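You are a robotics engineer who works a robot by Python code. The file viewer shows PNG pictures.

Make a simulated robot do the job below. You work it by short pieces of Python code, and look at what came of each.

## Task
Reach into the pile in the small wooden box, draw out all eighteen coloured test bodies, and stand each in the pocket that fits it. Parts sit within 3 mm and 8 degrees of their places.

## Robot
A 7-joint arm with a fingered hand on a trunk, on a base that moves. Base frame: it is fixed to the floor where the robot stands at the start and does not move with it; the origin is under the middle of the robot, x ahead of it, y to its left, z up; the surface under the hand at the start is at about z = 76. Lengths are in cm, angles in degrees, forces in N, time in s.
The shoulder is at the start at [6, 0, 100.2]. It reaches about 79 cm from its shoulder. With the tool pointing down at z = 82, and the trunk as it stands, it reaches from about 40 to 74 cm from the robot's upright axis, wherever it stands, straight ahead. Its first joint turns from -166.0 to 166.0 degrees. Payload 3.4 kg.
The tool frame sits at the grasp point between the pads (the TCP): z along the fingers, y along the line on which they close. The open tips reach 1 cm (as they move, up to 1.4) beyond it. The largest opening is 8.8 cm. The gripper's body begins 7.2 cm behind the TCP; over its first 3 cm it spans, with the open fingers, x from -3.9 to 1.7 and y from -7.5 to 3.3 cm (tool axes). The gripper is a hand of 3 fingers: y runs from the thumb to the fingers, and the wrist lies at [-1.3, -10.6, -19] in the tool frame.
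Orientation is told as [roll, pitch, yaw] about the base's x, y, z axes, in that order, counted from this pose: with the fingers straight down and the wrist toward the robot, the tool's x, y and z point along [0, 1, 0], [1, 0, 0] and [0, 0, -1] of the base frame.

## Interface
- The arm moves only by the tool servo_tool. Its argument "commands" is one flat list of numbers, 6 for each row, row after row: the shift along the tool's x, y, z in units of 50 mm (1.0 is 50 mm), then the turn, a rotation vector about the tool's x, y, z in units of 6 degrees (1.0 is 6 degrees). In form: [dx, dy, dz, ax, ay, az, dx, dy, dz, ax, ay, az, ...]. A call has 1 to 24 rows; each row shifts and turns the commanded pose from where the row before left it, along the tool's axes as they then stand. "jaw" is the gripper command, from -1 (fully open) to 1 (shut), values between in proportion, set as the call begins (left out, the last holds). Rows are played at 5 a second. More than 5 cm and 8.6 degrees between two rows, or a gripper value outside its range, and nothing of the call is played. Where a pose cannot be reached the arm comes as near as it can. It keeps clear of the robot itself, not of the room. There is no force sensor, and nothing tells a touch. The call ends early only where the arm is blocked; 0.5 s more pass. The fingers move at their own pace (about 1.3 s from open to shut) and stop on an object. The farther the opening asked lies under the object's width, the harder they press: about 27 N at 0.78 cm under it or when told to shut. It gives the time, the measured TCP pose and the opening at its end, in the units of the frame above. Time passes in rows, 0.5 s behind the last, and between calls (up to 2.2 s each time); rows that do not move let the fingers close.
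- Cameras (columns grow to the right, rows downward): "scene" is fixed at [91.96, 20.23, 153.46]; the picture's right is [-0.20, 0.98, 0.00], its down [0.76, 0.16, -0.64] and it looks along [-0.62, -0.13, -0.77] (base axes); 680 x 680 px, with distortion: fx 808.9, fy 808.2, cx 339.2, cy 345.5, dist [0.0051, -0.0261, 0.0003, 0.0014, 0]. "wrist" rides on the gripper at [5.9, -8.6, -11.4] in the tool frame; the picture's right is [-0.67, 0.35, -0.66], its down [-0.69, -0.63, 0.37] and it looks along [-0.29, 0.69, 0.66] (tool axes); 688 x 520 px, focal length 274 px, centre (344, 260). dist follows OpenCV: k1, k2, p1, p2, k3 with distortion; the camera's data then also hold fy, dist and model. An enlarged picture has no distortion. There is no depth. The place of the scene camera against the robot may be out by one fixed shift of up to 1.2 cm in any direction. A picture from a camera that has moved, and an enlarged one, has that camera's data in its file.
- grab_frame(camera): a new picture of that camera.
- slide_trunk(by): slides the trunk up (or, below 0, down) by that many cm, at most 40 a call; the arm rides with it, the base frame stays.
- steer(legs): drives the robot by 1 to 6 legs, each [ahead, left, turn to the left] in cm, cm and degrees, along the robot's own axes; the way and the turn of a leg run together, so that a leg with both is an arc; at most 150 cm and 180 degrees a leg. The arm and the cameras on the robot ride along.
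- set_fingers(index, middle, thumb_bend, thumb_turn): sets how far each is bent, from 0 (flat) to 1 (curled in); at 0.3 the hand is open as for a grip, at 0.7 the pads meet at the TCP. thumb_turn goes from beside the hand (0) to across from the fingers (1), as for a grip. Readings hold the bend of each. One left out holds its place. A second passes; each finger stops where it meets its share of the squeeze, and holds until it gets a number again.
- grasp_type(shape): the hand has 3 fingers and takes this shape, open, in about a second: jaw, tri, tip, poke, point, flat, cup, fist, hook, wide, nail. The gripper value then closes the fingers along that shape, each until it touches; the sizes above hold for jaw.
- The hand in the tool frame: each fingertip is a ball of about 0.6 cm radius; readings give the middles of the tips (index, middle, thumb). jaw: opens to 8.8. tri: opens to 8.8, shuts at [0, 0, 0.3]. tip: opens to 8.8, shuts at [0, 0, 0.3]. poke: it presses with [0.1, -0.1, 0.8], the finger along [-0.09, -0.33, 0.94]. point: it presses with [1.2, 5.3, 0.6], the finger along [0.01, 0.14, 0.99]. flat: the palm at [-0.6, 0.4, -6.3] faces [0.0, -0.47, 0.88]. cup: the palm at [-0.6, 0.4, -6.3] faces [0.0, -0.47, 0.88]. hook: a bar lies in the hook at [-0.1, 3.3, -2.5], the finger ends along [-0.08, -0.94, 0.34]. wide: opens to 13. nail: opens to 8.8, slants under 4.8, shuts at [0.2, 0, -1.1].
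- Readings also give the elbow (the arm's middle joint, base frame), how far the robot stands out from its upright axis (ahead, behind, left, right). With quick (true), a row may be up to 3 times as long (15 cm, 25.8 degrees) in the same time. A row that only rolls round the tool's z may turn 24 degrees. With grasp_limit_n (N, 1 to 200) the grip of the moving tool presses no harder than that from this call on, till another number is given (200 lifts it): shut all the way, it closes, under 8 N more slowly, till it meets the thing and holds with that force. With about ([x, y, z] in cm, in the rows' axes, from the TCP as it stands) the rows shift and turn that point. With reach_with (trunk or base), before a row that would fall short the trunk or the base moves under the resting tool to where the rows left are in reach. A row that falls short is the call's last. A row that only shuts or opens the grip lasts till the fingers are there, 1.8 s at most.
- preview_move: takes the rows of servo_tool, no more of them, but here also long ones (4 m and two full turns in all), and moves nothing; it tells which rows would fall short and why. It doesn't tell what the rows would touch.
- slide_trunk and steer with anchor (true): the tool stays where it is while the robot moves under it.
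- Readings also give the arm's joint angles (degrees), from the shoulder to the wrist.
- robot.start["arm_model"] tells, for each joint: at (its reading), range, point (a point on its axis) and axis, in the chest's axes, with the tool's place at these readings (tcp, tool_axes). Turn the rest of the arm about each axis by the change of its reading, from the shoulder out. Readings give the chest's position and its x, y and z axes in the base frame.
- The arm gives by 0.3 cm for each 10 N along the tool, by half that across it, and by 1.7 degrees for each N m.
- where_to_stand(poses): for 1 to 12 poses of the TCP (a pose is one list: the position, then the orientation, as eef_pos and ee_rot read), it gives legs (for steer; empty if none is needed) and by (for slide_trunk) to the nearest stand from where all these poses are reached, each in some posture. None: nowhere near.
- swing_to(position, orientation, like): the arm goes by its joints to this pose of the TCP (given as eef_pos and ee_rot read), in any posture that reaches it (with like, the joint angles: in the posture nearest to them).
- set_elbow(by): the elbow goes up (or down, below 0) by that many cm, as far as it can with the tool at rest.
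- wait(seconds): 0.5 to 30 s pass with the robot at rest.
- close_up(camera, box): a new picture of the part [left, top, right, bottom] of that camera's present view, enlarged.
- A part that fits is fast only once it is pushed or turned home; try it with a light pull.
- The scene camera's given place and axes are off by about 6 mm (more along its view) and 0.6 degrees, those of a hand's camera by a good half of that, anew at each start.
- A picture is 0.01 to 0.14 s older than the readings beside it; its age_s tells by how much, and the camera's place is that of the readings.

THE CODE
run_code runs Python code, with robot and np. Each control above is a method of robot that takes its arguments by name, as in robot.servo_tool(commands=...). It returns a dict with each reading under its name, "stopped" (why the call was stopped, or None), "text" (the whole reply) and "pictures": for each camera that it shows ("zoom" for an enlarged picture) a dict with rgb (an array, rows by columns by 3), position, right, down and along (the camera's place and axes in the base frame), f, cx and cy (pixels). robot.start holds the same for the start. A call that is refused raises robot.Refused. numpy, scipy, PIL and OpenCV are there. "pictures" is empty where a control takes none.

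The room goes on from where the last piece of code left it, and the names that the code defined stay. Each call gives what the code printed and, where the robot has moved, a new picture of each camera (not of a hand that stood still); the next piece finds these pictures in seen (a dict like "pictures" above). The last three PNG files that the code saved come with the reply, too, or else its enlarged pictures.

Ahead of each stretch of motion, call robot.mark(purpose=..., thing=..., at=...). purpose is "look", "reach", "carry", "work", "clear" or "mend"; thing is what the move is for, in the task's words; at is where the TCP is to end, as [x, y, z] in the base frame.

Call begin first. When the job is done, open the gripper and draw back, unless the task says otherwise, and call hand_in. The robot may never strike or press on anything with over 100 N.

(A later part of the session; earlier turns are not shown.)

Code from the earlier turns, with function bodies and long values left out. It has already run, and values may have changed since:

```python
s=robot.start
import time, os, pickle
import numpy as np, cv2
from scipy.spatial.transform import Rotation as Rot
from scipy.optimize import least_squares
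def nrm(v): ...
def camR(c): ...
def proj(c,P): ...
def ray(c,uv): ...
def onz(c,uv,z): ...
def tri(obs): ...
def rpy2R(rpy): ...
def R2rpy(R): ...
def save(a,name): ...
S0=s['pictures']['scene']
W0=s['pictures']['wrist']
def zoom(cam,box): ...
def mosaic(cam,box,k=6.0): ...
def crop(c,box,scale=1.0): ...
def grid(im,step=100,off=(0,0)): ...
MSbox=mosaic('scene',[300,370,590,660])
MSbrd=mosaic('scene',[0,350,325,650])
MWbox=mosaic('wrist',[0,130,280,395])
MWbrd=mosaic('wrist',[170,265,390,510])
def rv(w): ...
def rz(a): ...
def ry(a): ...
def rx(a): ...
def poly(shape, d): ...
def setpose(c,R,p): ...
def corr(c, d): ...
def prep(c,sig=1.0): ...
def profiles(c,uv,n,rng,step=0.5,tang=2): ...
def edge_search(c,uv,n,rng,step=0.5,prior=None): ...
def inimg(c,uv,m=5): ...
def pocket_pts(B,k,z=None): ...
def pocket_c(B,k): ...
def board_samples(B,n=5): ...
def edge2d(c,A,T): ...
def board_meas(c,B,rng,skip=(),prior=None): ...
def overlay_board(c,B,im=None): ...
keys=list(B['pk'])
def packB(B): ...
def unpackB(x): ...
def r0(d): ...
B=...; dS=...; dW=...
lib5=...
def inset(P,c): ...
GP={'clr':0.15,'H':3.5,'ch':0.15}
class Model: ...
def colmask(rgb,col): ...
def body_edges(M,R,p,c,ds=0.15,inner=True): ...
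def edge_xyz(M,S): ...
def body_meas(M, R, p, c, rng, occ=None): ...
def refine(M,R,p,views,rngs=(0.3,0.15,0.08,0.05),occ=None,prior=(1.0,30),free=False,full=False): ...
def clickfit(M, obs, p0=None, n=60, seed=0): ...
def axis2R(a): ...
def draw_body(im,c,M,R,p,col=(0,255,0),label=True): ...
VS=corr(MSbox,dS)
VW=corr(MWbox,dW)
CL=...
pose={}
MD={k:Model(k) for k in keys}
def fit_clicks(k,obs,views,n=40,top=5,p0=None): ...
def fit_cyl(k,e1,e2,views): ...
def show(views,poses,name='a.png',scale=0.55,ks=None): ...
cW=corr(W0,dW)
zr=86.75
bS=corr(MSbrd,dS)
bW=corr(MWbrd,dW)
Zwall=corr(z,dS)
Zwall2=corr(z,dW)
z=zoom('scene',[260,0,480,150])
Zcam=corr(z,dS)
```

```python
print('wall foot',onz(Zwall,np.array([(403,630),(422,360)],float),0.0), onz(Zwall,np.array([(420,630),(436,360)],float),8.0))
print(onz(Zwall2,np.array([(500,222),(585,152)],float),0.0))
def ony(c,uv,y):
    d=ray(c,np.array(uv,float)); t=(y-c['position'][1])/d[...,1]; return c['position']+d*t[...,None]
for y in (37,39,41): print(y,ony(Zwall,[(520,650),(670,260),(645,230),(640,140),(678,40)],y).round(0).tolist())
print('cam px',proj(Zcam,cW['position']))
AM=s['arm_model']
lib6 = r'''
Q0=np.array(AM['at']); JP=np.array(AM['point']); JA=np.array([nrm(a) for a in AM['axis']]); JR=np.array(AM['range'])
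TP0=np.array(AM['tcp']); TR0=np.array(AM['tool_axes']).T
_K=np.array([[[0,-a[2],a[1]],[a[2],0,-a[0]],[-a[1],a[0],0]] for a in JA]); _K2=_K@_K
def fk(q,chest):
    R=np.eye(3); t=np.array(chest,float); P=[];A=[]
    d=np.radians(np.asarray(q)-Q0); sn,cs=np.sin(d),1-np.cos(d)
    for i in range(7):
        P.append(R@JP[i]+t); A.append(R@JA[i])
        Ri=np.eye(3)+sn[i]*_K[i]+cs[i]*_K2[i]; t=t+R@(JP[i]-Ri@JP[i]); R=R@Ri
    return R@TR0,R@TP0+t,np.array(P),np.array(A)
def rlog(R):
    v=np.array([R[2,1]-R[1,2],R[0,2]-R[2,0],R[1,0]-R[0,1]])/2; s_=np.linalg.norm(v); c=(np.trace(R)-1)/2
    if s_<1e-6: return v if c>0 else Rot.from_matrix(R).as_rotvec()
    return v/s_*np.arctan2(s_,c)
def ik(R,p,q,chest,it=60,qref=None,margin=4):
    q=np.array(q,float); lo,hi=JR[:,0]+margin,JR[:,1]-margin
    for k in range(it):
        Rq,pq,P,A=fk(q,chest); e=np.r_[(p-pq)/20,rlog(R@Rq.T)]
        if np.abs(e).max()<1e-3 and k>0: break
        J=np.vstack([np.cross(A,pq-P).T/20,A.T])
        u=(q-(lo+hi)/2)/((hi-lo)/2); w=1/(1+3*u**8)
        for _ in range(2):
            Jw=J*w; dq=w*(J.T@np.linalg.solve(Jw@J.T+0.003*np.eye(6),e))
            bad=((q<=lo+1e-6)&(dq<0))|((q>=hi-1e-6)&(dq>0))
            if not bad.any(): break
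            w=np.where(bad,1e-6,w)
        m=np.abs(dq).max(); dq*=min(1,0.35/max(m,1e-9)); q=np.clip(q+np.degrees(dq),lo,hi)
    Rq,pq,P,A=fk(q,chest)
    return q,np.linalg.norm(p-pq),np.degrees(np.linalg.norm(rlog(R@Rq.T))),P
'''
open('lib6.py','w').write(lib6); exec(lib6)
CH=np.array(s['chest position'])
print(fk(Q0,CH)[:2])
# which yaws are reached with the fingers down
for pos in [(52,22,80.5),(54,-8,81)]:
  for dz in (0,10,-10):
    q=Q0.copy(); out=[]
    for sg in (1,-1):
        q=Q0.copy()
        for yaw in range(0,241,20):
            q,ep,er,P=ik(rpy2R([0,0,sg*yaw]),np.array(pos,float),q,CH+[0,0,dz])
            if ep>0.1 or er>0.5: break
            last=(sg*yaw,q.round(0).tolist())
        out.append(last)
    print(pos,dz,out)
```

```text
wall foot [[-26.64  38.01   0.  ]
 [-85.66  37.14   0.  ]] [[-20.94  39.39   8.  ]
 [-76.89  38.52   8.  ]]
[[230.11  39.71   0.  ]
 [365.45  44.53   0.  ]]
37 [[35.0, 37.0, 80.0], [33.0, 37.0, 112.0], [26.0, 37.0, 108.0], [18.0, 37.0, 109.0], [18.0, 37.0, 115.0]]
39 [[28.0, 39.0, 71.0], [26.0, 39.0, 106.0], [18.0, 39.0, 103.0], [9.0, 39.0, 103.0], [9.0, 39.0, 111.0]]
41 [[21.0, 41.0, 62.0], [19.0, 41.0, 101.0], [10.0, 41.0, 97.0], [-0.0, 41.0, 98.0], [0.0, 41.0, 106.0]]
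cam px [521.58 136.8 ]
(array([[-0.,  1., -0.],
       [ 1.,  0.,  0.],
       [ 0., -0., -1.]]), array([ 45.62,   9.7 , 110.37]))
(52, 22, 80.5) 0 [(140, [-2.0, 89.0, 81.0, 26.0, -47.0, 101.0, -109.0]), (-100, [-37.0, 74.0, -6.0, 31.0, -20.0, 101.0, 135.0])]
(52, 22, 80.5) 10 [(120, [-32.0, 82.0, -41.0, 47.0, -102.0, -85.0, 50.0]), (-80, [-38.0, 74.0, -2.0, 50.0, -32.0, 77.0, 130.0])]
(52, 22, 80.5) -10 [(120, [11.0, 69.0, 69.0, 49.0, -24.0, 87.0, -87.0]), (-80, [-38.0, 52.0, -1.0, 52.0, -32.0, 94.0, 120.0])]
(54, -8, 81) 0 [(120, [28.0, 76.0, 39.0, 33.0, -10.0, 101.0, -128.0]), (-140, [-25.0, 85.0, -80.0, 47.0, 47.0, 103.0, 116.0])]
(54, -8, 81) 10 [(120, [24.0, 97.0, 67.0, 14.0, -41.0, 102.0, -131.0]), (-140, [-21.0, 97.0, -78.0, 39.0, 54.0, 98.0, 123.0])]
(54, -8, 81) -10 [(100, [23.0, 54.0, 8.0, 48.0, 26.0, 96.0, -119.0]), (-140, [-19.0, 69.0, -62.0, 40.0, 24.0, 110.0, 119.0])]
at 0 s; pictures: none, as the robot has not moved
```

```python
lib7 = r'''
def rest_poses(M):
    out=[(np.eye(3),M.H/2)]
    idx={'sq':[0],'hex':[0],'tri':[0],'cyl':[0],'rect':[0,1],'rh':[0]}[M.shape]
    for i in idx:
        f=2+M.n+i; n=M.N[f]; R=np.stack([np.array([0,0,1.]),np.cross(-n,[0,0,1.]),-n],0); out.append((R,M.D[f]))
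    return out
def floorfit(k,obs,views,zf,p0=None,top=6,verbose=True):
    M=MD[k]; best=[]
    for Rr,h in rest_poses(M):
        q0=onz(obs[0][0],np.mean(obs[0][1],0),zf+h) if p0 is None else p0
        for yaw in range(0,360,30):
            def res(x):
                V=M.corn@(rz(x[0]*30)@Rr).T+np.r_[x[1:],zf+h]; r=[]
                for c,px in obs:
                    d=np.array(px,float)[:,None]-proj(c,V)[None]; j=(d**2).sum(2).argmin(1)
                    r.append(d[np.arange(len(px)),j].ravel()/c['f']*np.linalg.norm(c['position']-q0))
                r.append((x[1:]-q0[:2])*0.02); return np.concatenate(r)
            for off in ((0,0),(1,0),(-1,0),(0,1),(0,-1)):
                o=least_squares(res,np.r_[yaw/30,q0[:2]+off],max_nfev=15); best.append((o.cost,rz(o.x[0]*30)@Rr,np.r_[o.x[1:],zf+h]))
    best.sort(key=lambda b:b[0]); cand=[]
    for cst,R,p in best:
        if len(cand)>=top or cst>best[0][0]*3+0.15: break
        if any(np.linalg.norm(p-q)<0.1 and min(Rot.from_matrix(R.T@Q@sy).magnitude() for sy in M.sym)<0.1 for Q,q in cand): continue
        cand.append((R,p))
    out=[refine(M,R,p,views,rngs=(0.2,0.1,0.05),prior=(0.2,5)) for R,p in cand]
    out.sort(key=lambda o:-sum(o[2]['inl']))
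    if verbose: print(k,round(best[0][0],3),out[0][1],out[0][0][:,2],[o[2]['inl'] for o in out],out[0][2]['med'])
    return out[0][:2]
def fit_clicks(k,obs,views,n=40,top=5,p0=None):
    M=MD[k]; b=clickfit(M,obs,n=n,p0=p0); cand=[]
    for cst,R,p in b:
        if len(cand)>=top or cst>b[0][0]*3+0.1: break
        if any(np.linalg.norm(p-q)<0.1 and min(Rot.from_matrix(R.T@Q@sy).magnitude() for sy in M.sym)<0.1 for Q,q in cand): continue
        cand.append((R,p))
    out=[refine(M,R,p,views) for R,p in cand]
    out.sort(key=lambda o:-sum(o[2]['inl'])); print(k,round(b[0][0],3),out[0][1],out[0][0][:,2],[o[2]['inl'] for o in out],out[0][2]['med'])
    return out[0][:2]
def show(views,poses,name='a.png',scale=0.55,ks=None):
    ims=[]
    for v in views:
        c=crop(v,(0,0,v['rgb'].shape[1],v['rgb'].shape[0]),scale); im=c['rgb'].copy()
        for k,(R,p) in poses.items():
            if ks is None or k in ks: draw_body(im,c,MD[k],R,p)
        ims.append(im)
    H=max(i.shape[0] for i in ims); save(np.hstack([np.pad(i,((0,H-i.shape[0]),(0,0),(0,0))) for i in ims]),name)
_crop=crop
def crop(c,box,scale=1.0):
    o=_crop(c,box,scale); o.pop('F',None); return o
'''
open('lib7.py','w').write(lib7); exec(lib7)
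ZF=78.33
for k in ['tri_L','rect_M','rect_S','sq_M','sq_L']:
    pose[k]=floorfit(k,[(VW,CL[k][1]),(VS,CL[k][0])],[VS,VW],ZF)
pose['hex_S']=floorfit('hex_S',[(VW,[(763,1208),(722,1258),(712,1252)])],[VS,VW],ZF,p0=onz(VW,np.array([800,1260.]),79.3),top=10)
k='rect_L'; M=MD[k]
R,p=pose[k]
for Rq in (R,R@rx(90)):
    Rq,pq,info=refine(M,Rq,p,[VS,VW],rngs=(0.4,0.3,0.2,0.1,0.05)); print(pq,Rq[:,2],info)
show([crop(VS,(150,250,1550,1450)),crop(VW,(150,250,1400,1450))],pose,scale=0.7)
```

```text
tri_L 0.043 [59.46 20.97 79.45] [-0.92  0.38 -0.01] [[0.4, 0.27]] 0.007
rect_M 0.062 [50.33 22.32 79.2 ] [ 0.05  1.   -0.  ] [[0.36, 0.25], [0.36, 0.25], [0.31, 0.26], [0.25, 0.22], [0.22, 0.22], [0.07, 0.36]] 0.0032
rect_S 0.034 [57.16 31.91 80.14] [-0. -0.  1.] [[0.34, 0.48]] 0.0037
sq_M 0.359 [52.86 26.24 80.13] [ 0.   -0.01  1.  ] [[0.47, 0.42]] 0.0057
sq_L 0.07 [56.9  24.88 79.89] [-0.63  0.77 -0.  ] [[0.35, 0.7]] 0.0046
hex_S 0.024 [45.8  16.67 74.5 ] [ 0.22 -0.01  0.98] [[0.0, 0.36], [0.0, 0.32], [0.0, 0.16], [0.0, 0.13], [0.0, 0.11], [0.0, 0.06], [0.0, 0.06], [0.0, 0.06], [0.0, 0.03], [0.0, 0.02]] 0.0038
[47.82 27.22 80.24] [-0.79 -0.59  0.16] {'inl': [0.57, 0.5], 'med': 0.0048}
[47.97 27.09 80.67] [-0.55  0.8   0.26] {'inl': [0.49, 0.27], 'med': 0.0065}
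at 0 s; pictures: a.png
```

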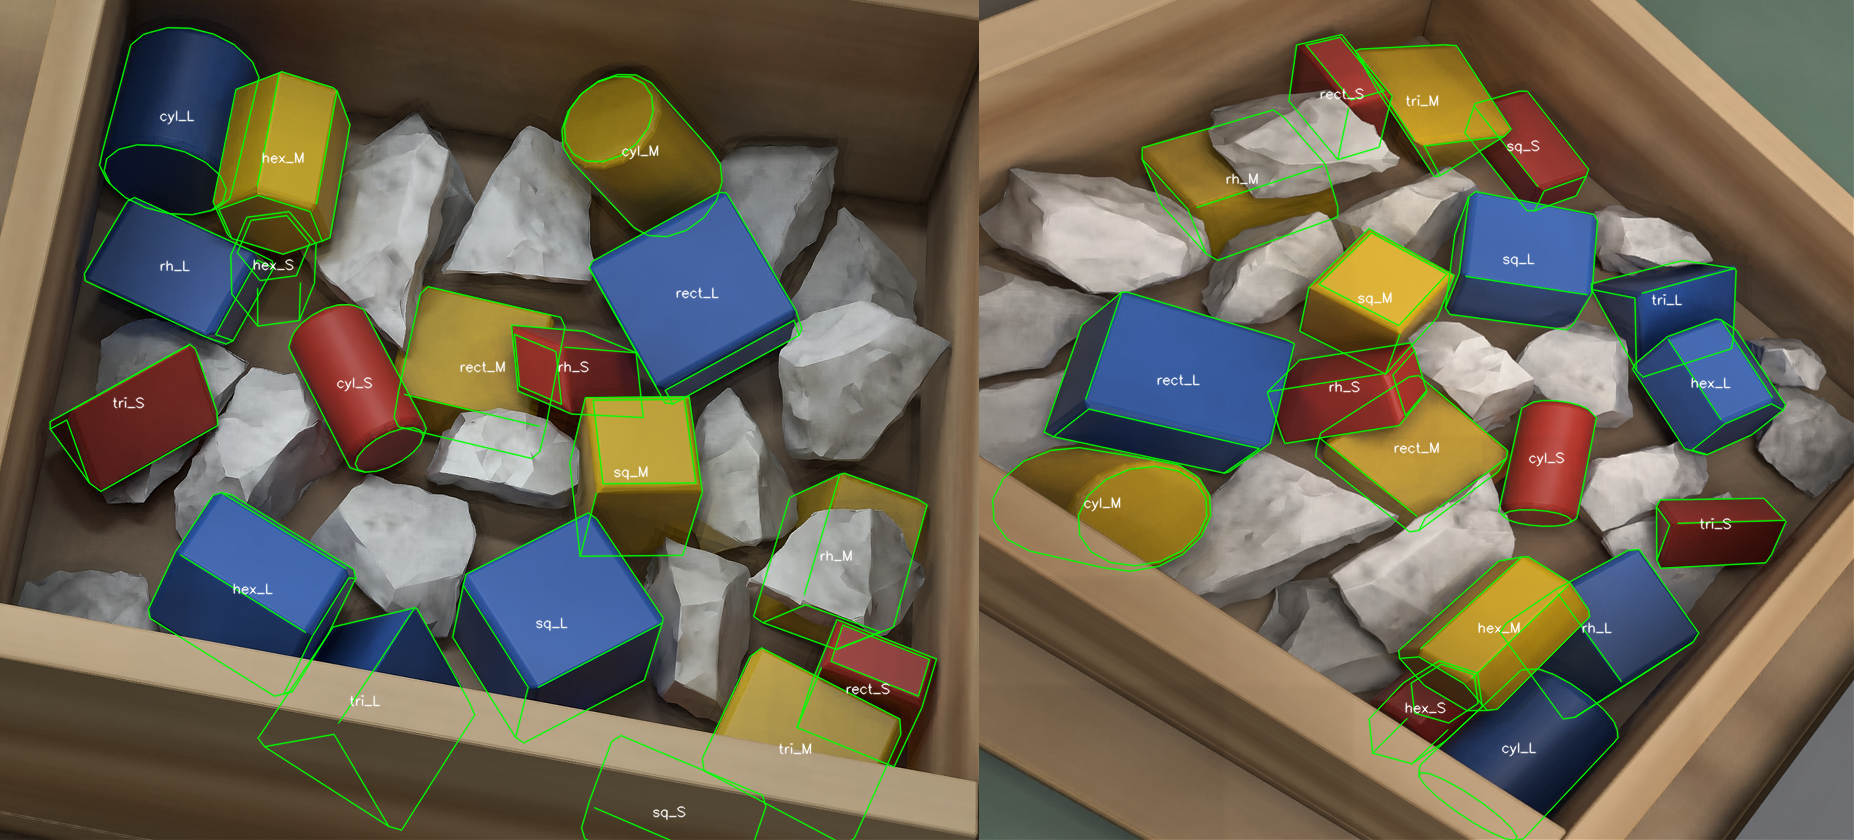

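```python
lib8 = r'''
def slerp(Ra,Rb,t): return Ra@rv(rlog(Ra.T@Rb)*t)
def dense(wps,start):
    # wps: (R,p,speed in cm a row,blend radius). Returns dense poses with speed limits
    P=[(start[0],np.array(start[1],float),None,0)]+[(w[0],np.array(w[1],float),w[2],w[3] if len(w)>3 else 0) for w in wps]
    L=[max(np.linalg.norm(P[i+1][1]-P[i][1]),np.degrees(np.linalg.norm(rlog(P[i][0].T@P[i+1][0])))/4,1e-4) for i in range(len(P)-1)]
    def at(i,t): return slerp(P[i][0],P[i+1][0],t),P[i][1]+(P[i+1][1]-P[i][1])*t
    out=[]
    for i in range(len(L)):
        t0=min(P[i][3]/L[i],0.5) if i>0 else 0; t1=1-(min(P[i+1][3]/L[i],0.5) if i<len(L)-1 else 0)
        for t in np.linspace(t0,t1,max(3,int(L[i]*(t1-t0)/0.1))): out.append((*at(i,t),P[i+1][2]))
        if i<len(L)-1 and P[i+1][3]>0:
            a=at(i,t1); b=P[i+1][:2]; c=at(i+1,min(P[i+1][3]/L[i+1],0.5))
            for t in np.linspace(0,1,max(5,int(P[i+1][3]*20)))[1:-1]:
                out.append((slerp(slerp(a[0],b[0],t),slerp(b[0],c[0],t),t),(1-t)**2*a[1]+2*t*(1-t)*b[1]+t*t*c[1],P[i+1][2]*(1-t)+P[i+2][2]*t))
    return out
def timed(wps,start,wmax=8.0,acc=0.45):
    D=dense(wps,start); n=len(D)
    dp=np.array([np.linalg.norm(D[i+1][1]-D[i][1]) for i in range(n-1)]); dr=np.array([np.degrees(np.linalg.norm(rlog(D[i][0].T@D[i+1][0]))) for i in range(n-1)])
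    ds=np.maximum(np.maximum(dp/4.6,dr/wmax),1e-9); v=np.minimum(1.0,np.array([d[2] for d in D[1:]])/4.6*ds/np.maximum(np.maximum(dp/4.6,dr/wmax/4),1e-9))
    v[0]=min(v[0],0.25); v[-1]=min(v[-1],0.12)
    for i in range(1,n-1): v[i]=min(v[i],np.sqrt(v[i-1]**2+2*acc*ds[i]))
    for i in range(n-3,-1,-1): v[i]=min(v[i],np.sqrt(v[i+1]**2+2*acc*ds[i]))
    T=np.r_[0,np.cumsum(ds/v)]; N=max(1,int(np.ceil(T[-1]-0.02))); out=[]
    for t in np.linspace(0,T[-1],N+1)[1:]:
        i=min(np.searchsorted(T,t)-1,n-2); u=(t-T[i])/max(T[i+1]-T[i],1e-12)
        out.append((slerp(D[i][0],D[i+1][0],u),D[i][1]+(D[i+1][1]-D[i][1])*u))
    return out
def torows(poses,start):
    R,p=start; rows=[]
    for Rn,pn in poses:
        rows.append(np.r_[R.T@(pn-p)/5,np.degrees(rlog(R.T@Rn))/6]); R,p=Rn,pn
    return np.array(rows)
def w2j(w): return float(np.clip(1-w/4.4,-1,1))
ST={}
def note_reply(r):
    ST['r']={k:v for k,v in r.items() if k!='pictures'}
    ST['meas']=(rpy2R(r['ee_rot']),np.array(r['eef_pos'],float)); ST['q']=np.array(r['joint angles']); ST['chest']=np.array(r['chest position'])
    LOG.append((ST['r'],ST.get('cmd')))
def report(r):
    R,p=ST['meas']; Rc,pc=ST['cmd']
    print('t',r['time'],'stopped',r['stopped'],'pos',r['eef_pos'],'rot',r['ee_rot'],'w',r['width'],'| meas-cmd',np.round(p-pc,2),np.round(np.degrees(rlog(R@Rc.T)),2),'q',r['joint angles'],'chest z',r['chest position'][2])
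def preview(wps,start=None):
    start=ST['cmd'] if start is None else start
    rows=torows(timed(wps,start),start)
    if len(rows)>24:
        ps=timed(wps,start); idx=np.unique(np.linspace(0,len(ps)-1,24).round().astype(int)); rows=torows([ps[i] for i in idx],start)
    r=robot.preview_move(commands=[float(v) for v in rows.ravel()]); return r
def go(wps,width=None,hold=0,force=None,tail=0,**kw):
    poses=[ST['cmd']]*hold+(timed(wps,ST['cmd']) if wps else []); poses+= [poses[-1]]*tail
    n=len(poses); nc=int(np.ceil(n/24)); sz=int(np.ceil(n/nc))
    for i in range(0,n,sz):
        part=poses[i:i+sz]; rows=torows(part,ST['cmd']); a=dict(kw)
        if i==0 and width is not None: a['jaw']=w2j(width)
        if i==0 and force is not None: a['grasp_limit_n']=force
        r=robot.servo_tool(commands=[float(v) for v in rows.ravel()],**a)
        ST['cmd']=part[-1]; note_reply(r); print(len(part),'rows',end=' '); report(r)
        off=np.linalg.norm(ST['meas'][1]-ST['cmd'][1])>0.8 or np.degrees(np.linalg.norm(rlog(ST['meas'][0].T@ST['cmd'][0])))>4
        if r['stopped'] or off:
            print(r['text']); raise RuntimeError('the move did not end as planned')
    return r
'''
open('lib8.py','w').write(lib8); exec(lib8)
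LOG=[]; ST['cmd']=(rpy2R(s['ee_rot']),np.array(s['eef_pos'])); note_reply(s)
pose['hex_S']=(axis2R([1,0.1,0]),np.array([45.4,16.7,79.3]))
R,p=pose['sq_M']; print(np.degrees(np.arctan2(R[1,0],R[0,0])))
yaw=np.degrees(np.arctan2(R[1,0],R[0,0]))%90+90; print(yaw)
Rg=rpy2R([0,0,yaw]); pg=np.r_[p[:2],81.3]
r=preview([(Rg,pg+[0,0,11],4.5,3),(Rg,pg,1.5)]); print(r['text'])
```

```text
-167.71727859610598
102.28272140389402
every row is in reach
fingertips at the last pose, as now bent (base frame): [[51.3, 30.9, 81.0], [52.7, 31.3, 80.9], [53.9, 21.4, 81.1]]
at 0 s; pictures: scene, wrist
```

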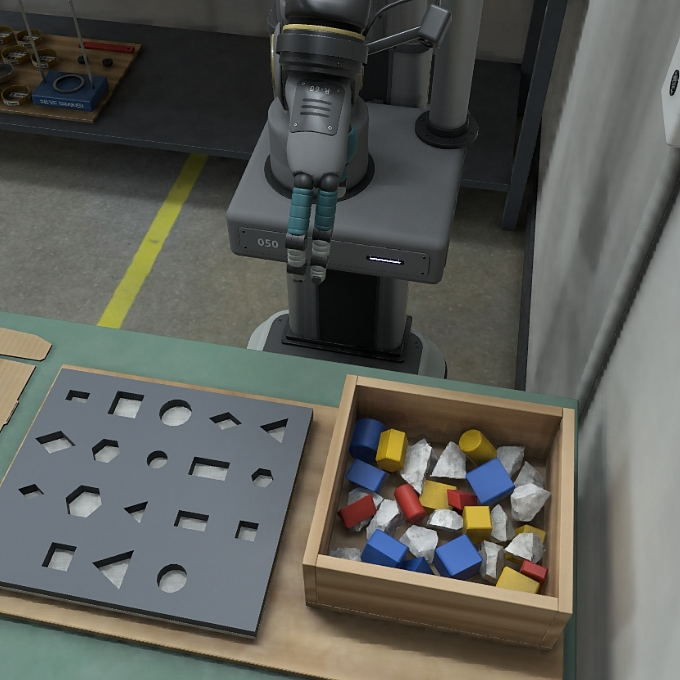

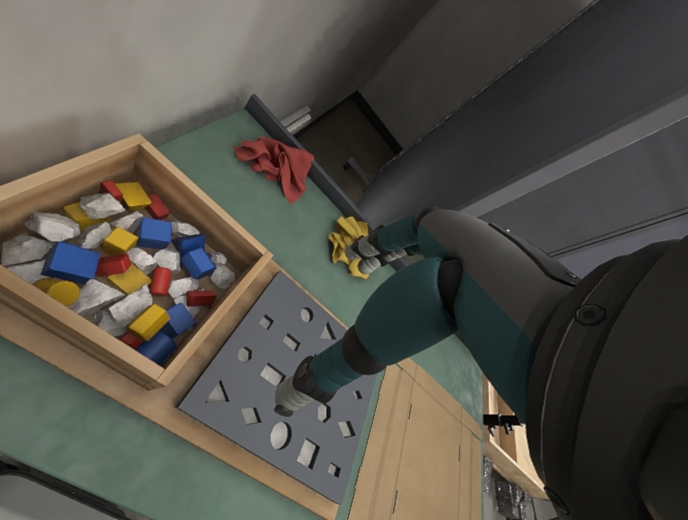

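```python
robot.mark(purpose='reach',thing='yellow square test body',at=[float(v) for v in pg])
r=go([(rpy2R([0,0,45]),np.array([49.5,18.5,101.5]),4.5)],width=4.2)
print(r['text'])
```

```text
8 rows t 2.6 stopped None pos [49.45, 18.73, 101.47] rot [0.1, 0.1, 44.9] w 4.16 | meas-cmd [-0.05  0.23 -0.03] [ 0.    0.14 -0.1 ] q [-15.2, 9.1, 0.3, 96.3, 25.1, 44.3, -42.7] chest z 100.14
time: 2.6
eef_pos: [49.45, 18.73, 101.47]
ee_rot: [0.1, 0.1, 44.9]
width: 4.16
shape: jaw
bend: [0.51, 0.51, 0.52, 1.0]
fingertips: [[0.52, 2.58, 0.24], [-0.92, 2.77, 0.24], [0.06, -2.72, 0.26]]
joint angles: [-15.2, 9.1, 0.3, 96.3, 25.1, 44.3, -42.7]
elbow: [13.31, 1.99, 125.39]
joints allow a turn about the tool's z of: [140.0, -90.0]
trunk travel left (down, up): [-47.5, 11.5]
robot x, y, heading: [-0.02, 0.15, 0.0]
stands out: [54.6, 24.5, 23.7, 23.6]
chest position: [0.06, -0.03, 100.14]
chest axes: [[1.0, 0.0, 0.0003], [0.0, 1.0, -0.0007], [-0.0003, 0.0007, 1.0]]
at 3 s; pictures: scene, wrist
```

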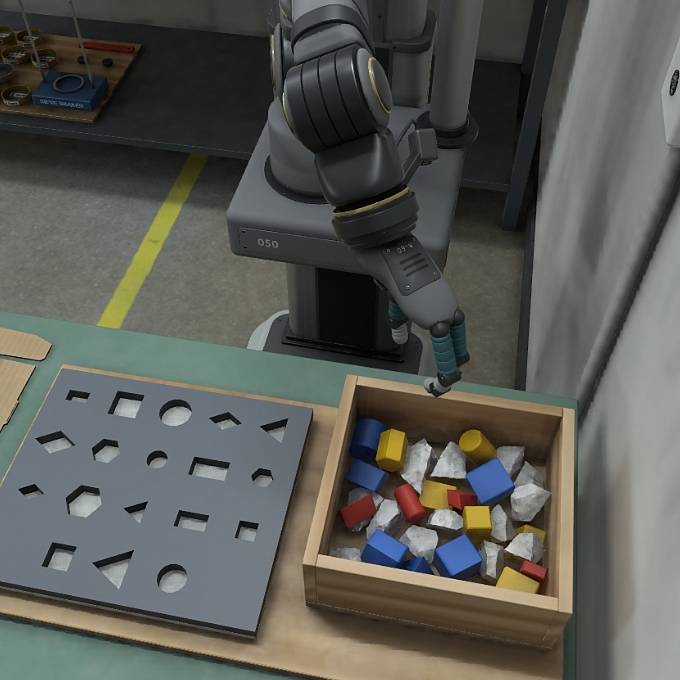

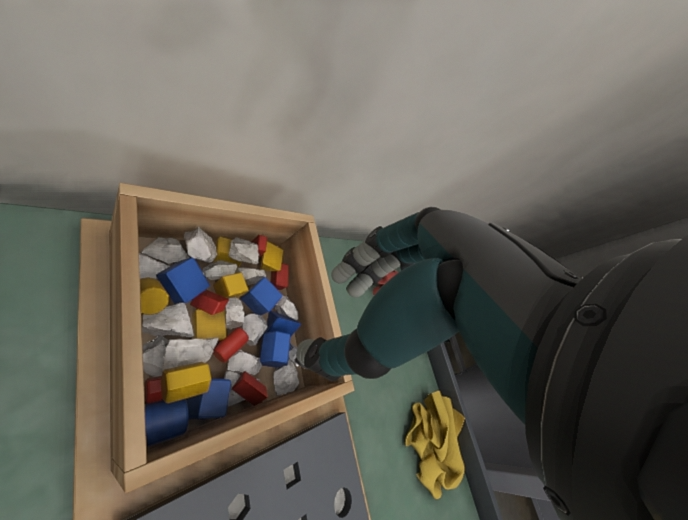

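```python
VIEWS={}
def keep(name,v):
    v['state']=dict(ST['r']); v['cmdpose']=ST['cmd']; VIEWS[name]=v
    pickle.dump({k:x for k,x in v.items() if k!='F'},open('v_%s.pkl'%name,'wb')); return v
keep('w1',mosaic('wrist',[100,175,410,520])); keep('h1',mosaic('scene',[270,30,480,410]))
r=go([(Rg,pg+[0,0,9],4.5)])
print(r['text'])
```

```text
9 rows t 5.0 stopped None pos [52.86, 26.37, 90.34] rot [0.3, 0.0, 102.3] w 4.16 | meas-cmd [-0.    0.13  0.04] [-0.06  0.29  0.02] q [-11.6, 50.4, 12.1, 55.6, 28.9, 72.3, -91.6] chest z 100.14
time: 5.0
eef_pos: [52.86, 26.37, 90.34]
ee_rot: [0.3, 0.0, 102.3]
width: 4.16
shape: jaw
bend: [0.51, 0.51, 0.52, 1.0]
fingertips: [[0.52, 2.58, 0.24], [-0.92, 2.77, 0.24], [0.06, -2.72, 0.26]]
joint angles: [-11.6, 50.4, 12.1, 55.6, 28.9, 72.3, -91.6]
elbow: [27.59, 5.13, 114.22]
joints allow a turn about the tool's z of: [180.0, -20.0]
trunk travel left (down, up): [-47.5, 11.5]
robot x, y, heading: [-0.02, 0.15, 0.0]
stands out: [60.9, 24.5, 32.1, 23.6]
chest position: [0.01, 0.07, 100.14]
chest axes: [[1.0, 0.0, -0.0001], [0.0, 1.0, -0.0009], [0.0001, 0.0009, 1.0]]
at 5 s; pictures: scene, wrist, 073_zoom.png, 074_zoom.png, 075_zoom.png
```

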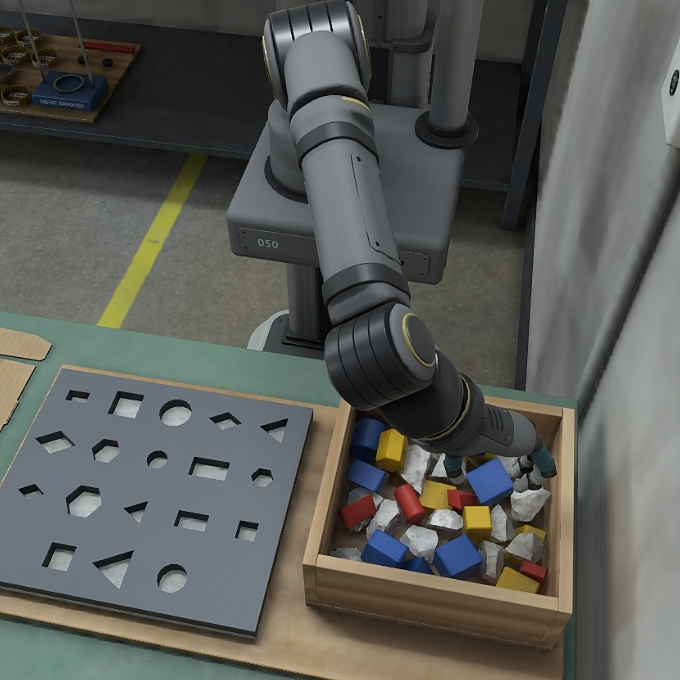

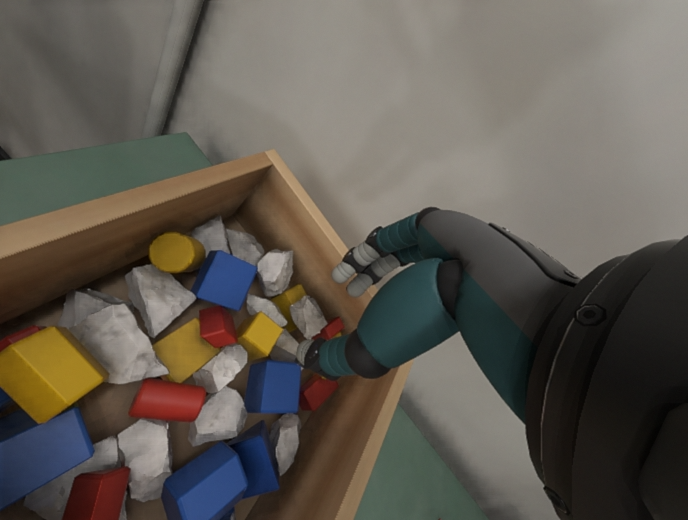

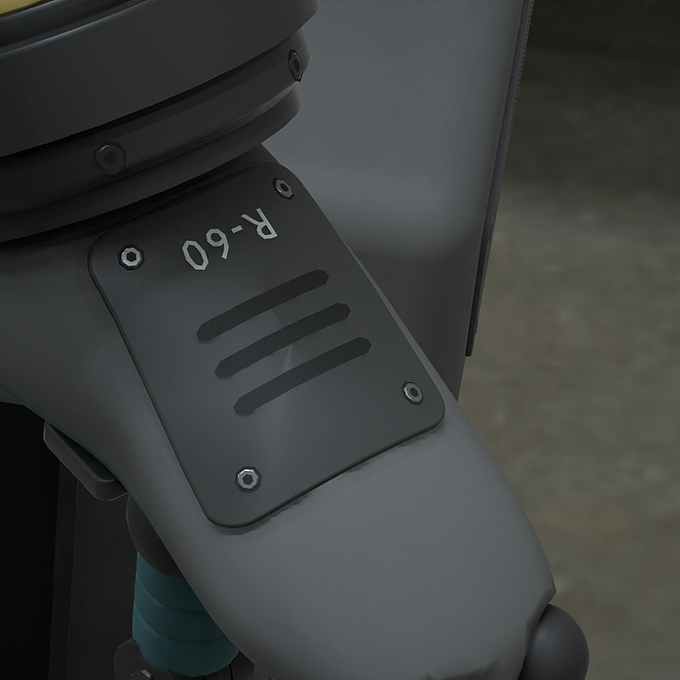

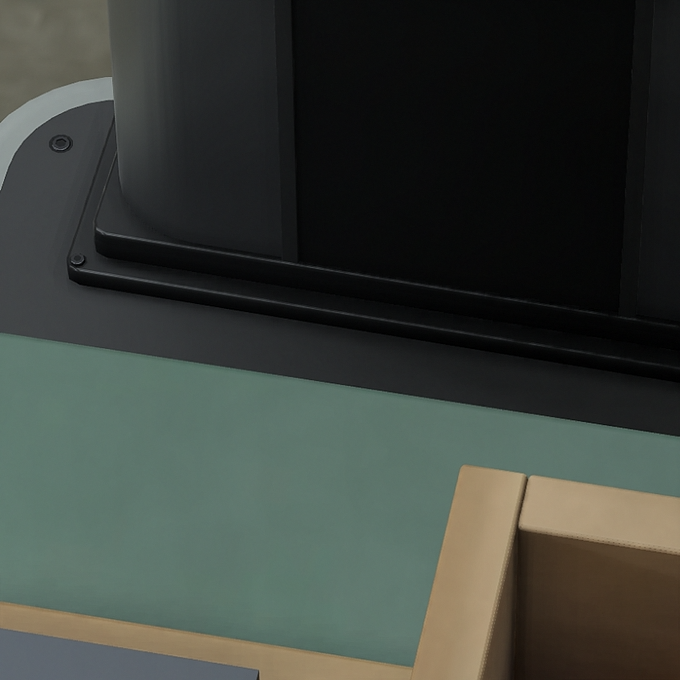

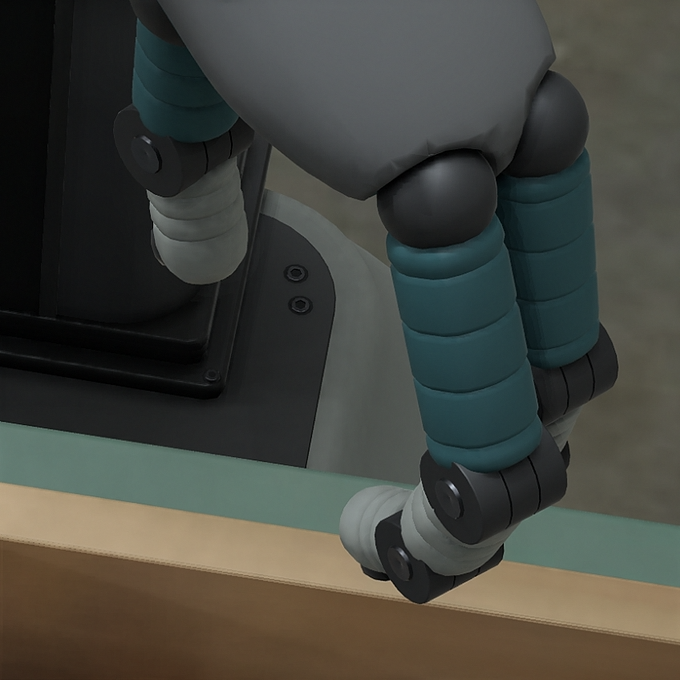

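```python
_mosaic=mosaic
def mosaic(*a,**k):
    o=_mosaic(*a,**k); save(np.zeros((4,4,3)),'z.png'); return o
keep('w2',mosaic('wrist',[0,130,470,520])); keep('h2',mosaic('scene',[320,300,590,510]))
save(crop(VIEWS['h2'],(500,350,1500,1260),1.0)['rgb'],'a.png')
save(crop(VIEWS['w2'],(1400,400,2820,1700),0.7)['rgb'],'b.png')
```

```text
at 5 s; pictures: a.png, b.png
```

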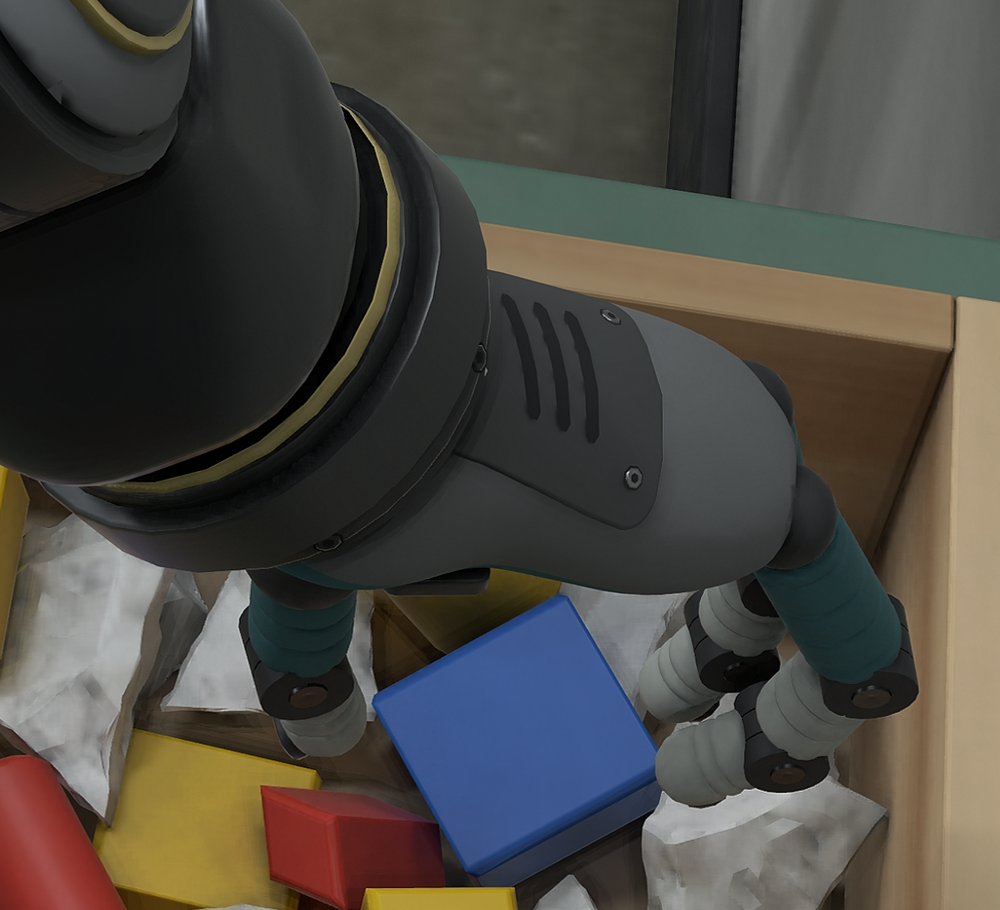

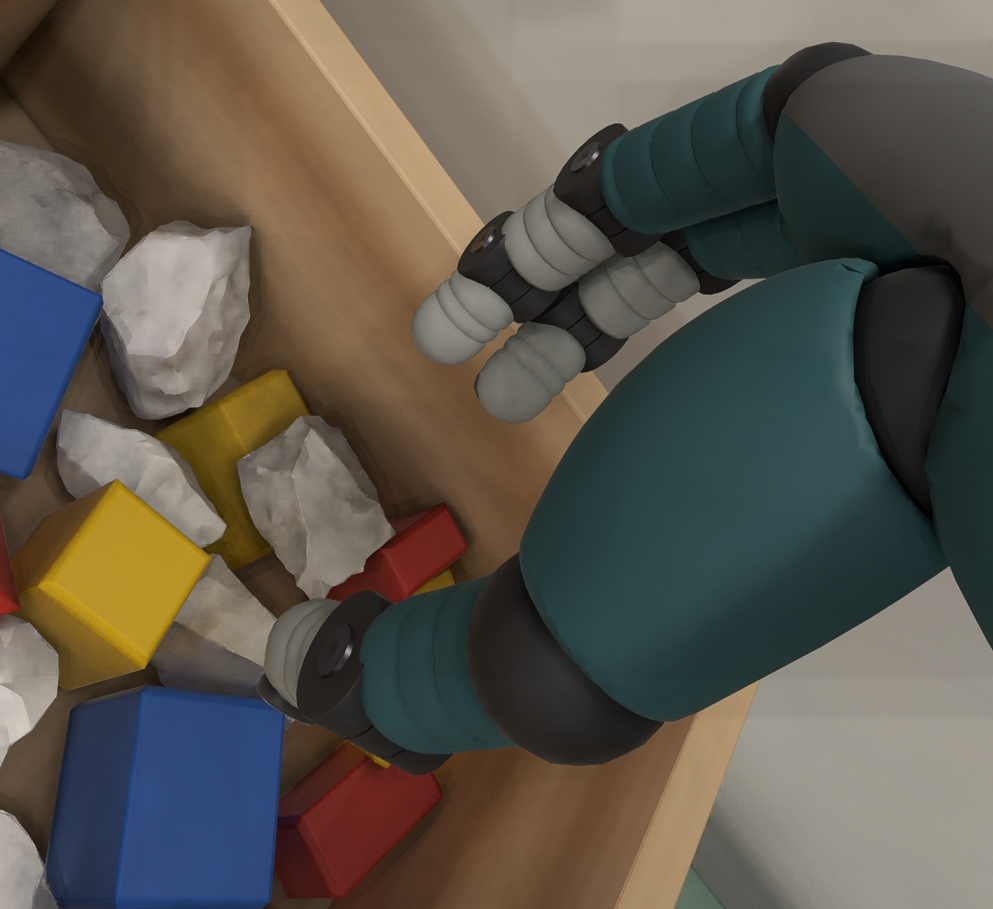

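```python
lib9 = r'''
def corr(c,d):
    R=camR(c); o=setpose(c,R@rv(d[:3]),c['position']+R@np.asarray(d[3:6]))
    if len(d)>6:
        o['f']=c['f']*(1+d[6])
        if 'fy' in c: o['fy']=c['fy']*(1+d[6])
    return o
def wcorr(c,d,about):
    # rigid change in base axes about a point
    Q=rv(d[:3]); return setpose(c,Q@camR(c),about+Q@(c['position']-about)+np.asarray(d[3:6]))
def make_occ(poses,skip,box=True):
    def occ(c,A):
        e=c['position']; out=np.zeros(len(A),bool); d=e-A; d/=np.linalg.norm(d,axis=1,keepdims=True)
        for k,(R,p) in poses.items():
            if k==skip: continue
            M=MD[k]; a=(A-p)@R; dd=d@R; num=M.D+0.03-a@M.N.T; den=dd@M.N.T
            with np.errstate(all='ignore'): t=num/den
            tin=np.where(den<0,t,-1e9).max(1); tout=np.where(den>0,t,1e9).min(1); out|=(tin<tout)&(tout>0.15)
        if box:
            a=(A-BX['o'])@rz(BX['yaw']); ins=(np.abs(a[:,0])<BX['h'][0]+.2)&(np.abs(a[:,1])<BX['h'][1]+.2)&(A[:,2]<BX['rim'])
            t=(BX['rim']-A[:,2])/np.maximum(d[:,2],1e-3); q=(A+d*t[:,None]-BX['o'])@rz(BX['yaw'])
            if e[2]>BX['rim']: out|=ins&((np.abs(q[:,0])>BX['h'][0]-0.1)|(np.abs(q[:,1])>BX['h'][1]-0.1))
        return out
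    return occ
def localize(c,poses,use_board=True,rngs=(0.4,0.25,0.12,0.06),skip=(),sig=(0.3,0.5)):
    c0=c; about=c['position']+15*c['along']; x=np.zeros(6); prep(c0)
    for rng in rngs:
        c=wcorr(c0,x,about); A=[];U=[];N=[];W=[]
        for k,(R,p) in poses.items():
            if (p-c['position'])@c['along']<4: continue
            S,uv,n,wt,ppc=body_meas(MD[k],R,p,c,rng,make_occ(poses,k))
            if len(S): A.append(edge_xyz(MD[k],S)[0]@R.T+p);U.append(uv);N.append(n);W.append(wt/ppc)
        nb=0
        if use_board:
            dep=max(8,np.linalg.norm(B['o']-c['position'])*0.7); idx,m,n=board_meas(c,B,int(max(3,min(rng*c['f']/dep,30))),skip=skip)
            if len(idx):
                P=board_samples(B)[1][idx]; A.append(P);U.append(m);N.append(n);W.append(((P-c['position'])@c['along'])/c['f']); nb=len(idx)
        if not A: return c0,x,{'n':0}
        A,U,N,W=map(np.concatenate,(A,U,N,W))
        def res(x): return np.r_[((proj(wcorr(c0,x,about),A)-U)*N).sum(1)*W,x[:3]/np.radians(sig[1])*0.02,x[3:]/sig[0]*0.02]
        o=least_squares(res,x,loss='cauchy',f_scale=max(rng/4,0.012)); x=o.x
    r=o.fun[:-6]
    return wcorr(c0,x,about),x,{'n':len(r),'board':nb,'inl':round(float((np.abs(r)<0.03).mean()),2),'med':round(float(np.median(np.abs(r))),4),'rot':np.degrees(x[:3]).round(2),'sh':x[3:].round(2)}
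'''
open('lib9.py','w').write(lib9); exec(lib9)
BX={'o':np.array([52.42,22.68,0]),'yaw':0.87,'h':np.array([9.45,10.4]),'rim':86.73,'t':1.15,'floor':78.33}
for nm,v in (('sbox',MSbox),('sbrd',MSbrd),('w0box',MWbox),('w0brd',MWbrd)):
    v['state']={k:x for k,x in s.items() if k!='pictures'}; VIEWS[nm]=v
good={k:pose[k] for k in pose if k!='hex_S'}
LV={}
for nm in ('w1','w2'):
    c,x,info=localize(corr(VIEWS[nm],dW),good); LV[nm]=c; print(nm,info)
show([crop(LV['w1'],(150,200,1500,1700)),crop(LV['w2'],(0,400,2100,2340),0.75)],pose,scale=0.6)
```

```text
w1 {'n': 1071, 'board': 59, 'inl': 0.96, 'med': 0.0051, 'rot': array([0.02, 0.03, 0.02]), 'sh': array([-0.04, -0.24,  0.08])}
w2 {'n': 900, 'board': 0, 'inl': 0.96, 'med': 0.0075, 'rot': array([-0.15,  0.06, -0.1 ]), 'sh': array([ 0.09, -0.43,  0.16])}
at 5 s; pictures: a.png
```

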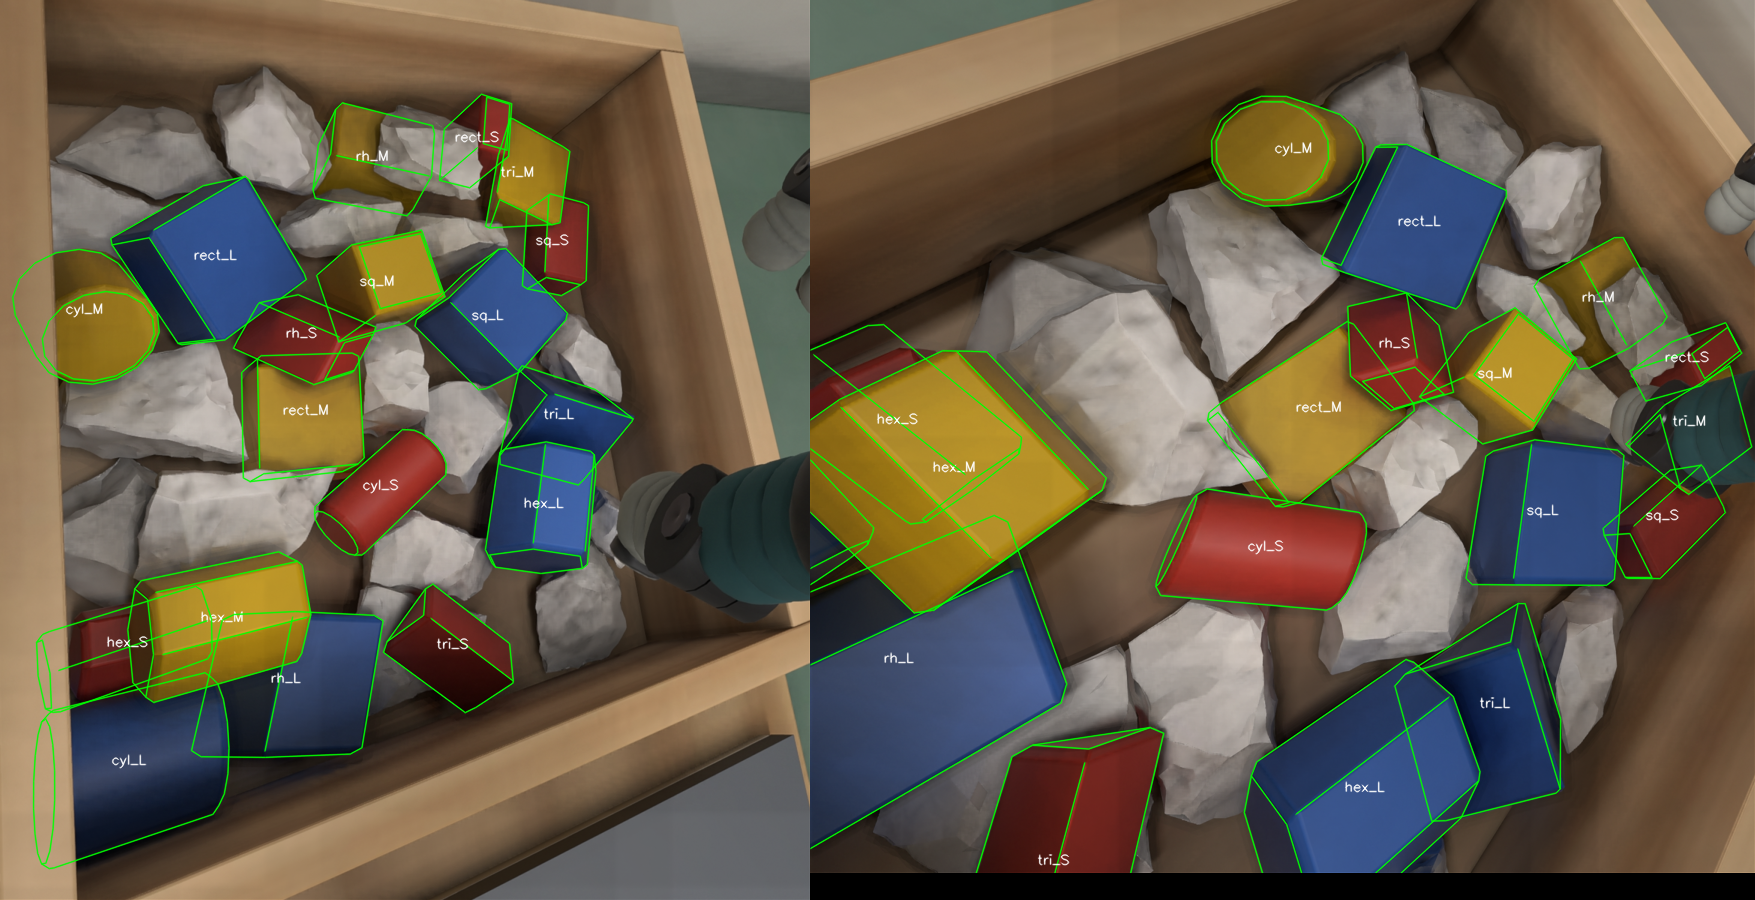

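```python
lib10 = r'''
def scaleB(B,s_,o,yaw): return {'o':np.array(o),'yaw':yaw,'pk':{k:(c*s_,[x*s_ for x in d]) for k,(c,d) in B['pk'].items()}}
def tcp_of(v):
    # the tool's pose that the wrist picture's data imply
    R=camR(v)@HE_R.T; return R,v['position']-R@HE_p
def calview(v,noise=None):
    if v['cam']=='scene': return corr(v,CAL['S'])
    c=corr(v,CAL['W'])
    return c if noise is None else wcorr(c,noise,tcp_of(v)[1])
def bundle(items,poses,iters=((0.1,4),(0.05,3)),extra=None,sn=(0.08,0.06),noise=None,verbose=True):
    # items: (view name, stop name, bodies seen, board seen/skip)
    global B,MD
    stops=sorted({it[1] for it in items if it[1]}); ks=sorted({k for it in items for k in it[2]}); noise=noise or {}
    for st in stops: noise.setdefault(st,np.zeros(6))
    for rng,brng in iters:
        obs=[]
        for nm,st,bs,brd in items:
            v=VIEWS[nm]; prep(v); c=calview(v,noise.get(st))
            for k in bs:
                R,p=poses[k]; S,uv,n,wt,ppc=body_meas(MD[k],R,p,c,rng,make_occ(poses,k))
                if len(S): obs.append((nm,st,k,S,uv,n,wt/ppc/0.012))
            if brd is not None:
                idx,m,n=board_meas(c,B,brng,skip=brd)
                if len(idx):
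                    P=board_samples(B)[1][idx]; obs.append((nm,st,None,P,m,n,((P-c['position'])@c['along'])/c['f']/0.008))
        Bo=B; n0=21; ns=len(stops)
        def unpack(x):
            return x[:7],x[7:14],x[14:17],x[17],x[18],x[19],x[20],{s_:x[n0+6*i:n0+6*i+6] for i,s_ in enumerate(stops)},{k:x[n0+6*ns+6*i:n0+6*ns+6*i+6] for i,k in enumerate(ks)}
        base={}
        for j,ob in enumerate(obs):
            if ob[2]:
                k=ob[2]; a=edge_xyz(MD[k],ob[3])[0]; base[j]=(a,(edge_xyz(Model(k,GP['clr']+0.01),ob[3])[0]-a)/0.01,(edge_xyz(Model(k,None,GP['H']+0.01),ob[3])[0]-a)/0.01)
        def res(x,split=False):
            dS,dW,do,dy,ds,dc,dH,nz,bp=unpack(x); cams={}; r=[]
            for j,(nm,st,k,S,uv,n,w) in enumerate(obs):
                if nm not in cams:
                    v=VIEWS[nm]; cams[nm]=corr(v,dS) if v['cam']=='scene' else wcorr(corr(v,dW),nz[st],tcp_of(v)[1])
                if k:
                    R,p=poses[k]; a,ac,ah=base[j]; A=((a+ac*dc+ah*dH)*(1+ds))@(rv(bp[k][:3])@R).T+p+bp[k][3:]
                else: A=((S-Bo['o'])*(1+ds))@rz(dy).T+Bo['o']+do
                e=((proj(cams[nm],A)-uv)*n).sum(1)*w; r.append(np.sign(e)*np.sqrt(np.log1p(e*e))*0.5)
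            pr=[dS[:3]/np.radians(0.4),dS[3:6]/0.7,[dS[6]/0.003],dW[:3]/np.radians(0.25),dW[3:6]/0.25,[dW[6]/0.003]]
            for s_ in stops: pr+=[nz[s_][:3]/np.radians(sn[1]),nz[s_][3:]/sn[0]]
            for k in ks: pr+=[bp[k][:3]/0.1,bp[k][3:]/2]
            pr.append([dc/0.1,dH/0.3])
            if extra: pr.append(extra(dS,dW,nz))
            if split: return r,pr
            return np.concatenate(r+pr)
        x0=np.r_[CAL['S'],CAL['W'],np.zeros(7),np.concatenate([noise[s_] for s_ in stops]),np.zeros(6*len(ks))]
        o=least_squares(res,x0,x_scale='jac',max_nfev=12)
        dS,dW,do,dy,ds,dc,dH,nz,bp=unpack(o.x); CAL['S'],CAL['W']=dS.copy(),dW.copy(); noise.update({k:v.copy() for k,v in nz.items()})
        B=scaleB(B,1+ds,B['o']+do,B['yaw']+dy); GP['clr']=(GP['clr']+dc)*(1+ds); GP['H']=(GP['H']+dH)*(1+ds); MD={k:Model(k) for k in B['pk']}
        for k in ks: poses[k]=(rv(bp[k][:3])@poses[k][0],poses[k][1]+bp[k][3:])
        sd=np.sqrt(np.diag(np.linalg.inv(o.jac.T@o.jac)))
    if verbose:
        print('S',np.degrees(dS[:3]),dS[3:6],round(dS[6],4),'W',np.degrees(dW[:3]),dW[3:6],round(dW[6],4),'sdW',sd[10:13])
        print('board',B['o'],round(B['yaw'],3),'sd',sd[14:17],'pitch',np.round(B['pk']['sq_M'][0][0]-B['pk']['sq_L'][0][0],3)/3,GP)
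        for s_ in stops: print(s_,np.degrees(noise[s_][:3]),noise[s_][3:])
        r,pr=res(o.x,True); d={}
        for ob,e in zip(obs,r): d.setdefault((ob[0],ob[2] is None),[]).append(e)
        print({k:(sum(map(len,v)),round(float(np.median(np.abs(np.concatenate(v)))),2)) for k,v in d.items()})
        if extra: print('extra',pr[-1])
    return noise
'''
open('lib10.py','w').write(lib10); exec(lib10)
# nominal hand-eye from the readings so far
Rs=[];ps=[]
for nm in ('w0box','w1','w2'):
    v=VIEWS[nm]; R=rpy2R(v['state']['ee_rot']); p=np.array(v['state']['eef_pos']); Rs.append(R.T@camR(v)); ps.append(R.T@(v['position']-p))
print(np.array(ps)); HE_R=Rot.from_matrix(Rs).mean().as_matrix(); HE_p=np.mean(ps,0); print(HE_R, [np.degrees(rlog(HE_R.T@r)) for r in Rs])
CAL={'S':np.r_[dS,0],'W':np.r_[dW,0]}
noise={}
for nm in ('w1','w2'):
    c=calview(VIEWS[nm]); t=tcp_of(VIEWS[nm])[1]; Q=camR(LV[nm])@camR(c).T; noise[nm]=np.r_[rlog(Q),LV[nm]['position']-(t+Q@(c['position']-t))]
use=['sq_M','rh_S','tri_S','hex_M','rh_L','rect_L','hex_L','sq_L','tri_M','cyl_S','cyl_M','cyl_L','rect_S']
items=[('sbox',None,use,None),('sbrd',None,[],()),('w0box','w0',use,None),('w0brd','w0',[],('cyl_S','tri_S','hex_L','sq_M')),('w1','w1',use,()),('w2','w2',use,None)]
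t0=time.time(); noise=bundle(items,pose,noise=noise,iters=((0.15,4),(0.08,3),(0.05,3))); print(time.time()-t0)
for k in use: print(k,pose[k][1],pose[k][0][:,2])
```

```text
[[  5.89  -8.47 -11.22]
 [  5.83  -8.5  -11.28]
 [  5.83  -8.64 -11.23]]
[[-0.67 -0.69 -0.28]
 [ 0.35 -0.63  0.69]
 [-0.66  0.37  0.66]] [array([ 0.02, -0.05,  0.07]), array([ 0.01,  0.05, -0.02]), array([-0.03,  0.  , -0.04])]
S [-0.16 -0.13 -0.21] [ 0.52  0.   -0.31] 0.0004 W [-0.16  0.19 -0.07] [-0.16  0.09 -0.17] -0.0001 sdW [0.15 0.11 0.15]
board [54.77 -7.61 79.  ] 0.912 sd [0.13 0.16 0.27] pitch 6.2026666666666666 {'clr': np.float64(0.07306021133348559), 'H': np.float64(3.6107553491844384), 'ch': 0.15}
w0 [-0.03 -0.02  0.02] [-0.    0.01 -0.01]
w1 [ 0.02 -0.01  0.04] [ 0.   -0.01 -0.  ]
w2 [-0.04  0.   -0.06] [ 0.   -0.01  0.01]
{('sbox', False): (851, 0.3), ('sbrd', True): (359, 0.06), ('w0box', False): (908, 0.24), ('w0brd', True): (272, 0.13), ('w1', False): (836, 0.21), ('w1', True): (59, 0.07), ('w2', False): (703, 0.21)}
65.04969692230225
sq_M [52.72 26.48 79.8 ] [ 0. -0.  1.]
rh_S [50.18 24.86 79.76] [-0.46  0.56 -0.69]
tri_S [53.63 14.49 80.21] [ 0.69 -0.72  0.01]
hex_M [46.86 16.92 81.45] [-1.   -0.01  0.01]
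rh_L [49.11 14.81 79.22] [0.28 0.96 0.01]
rect_L [47.64 27.46 79.91] [-0.79 -0.59  0.14]
hex_L [57.54 18.1  79.84] [ 0.35  0.94 -0.08]
sq_L [56.79 25.11 79.56] [-0.63  0.77 -0.  ]
tri_M [58.77 30.8  79.77] [-0.31 -0.95 -0.  ]
cyl_S [51.93 19.66 80.14] [0.83 0.56 0.02]
cyl_M [44.23 25.71 80.57] [ 0.03 -0.57  0.82]
cyl_L [45.1  14.04 79.74] [ 1.   -0.03 -0.01]
rect_S [57.03 32.19 79.81] [0.01 0.   1.  ]
at 5 s; pictures: none, as the robot has not moved
```

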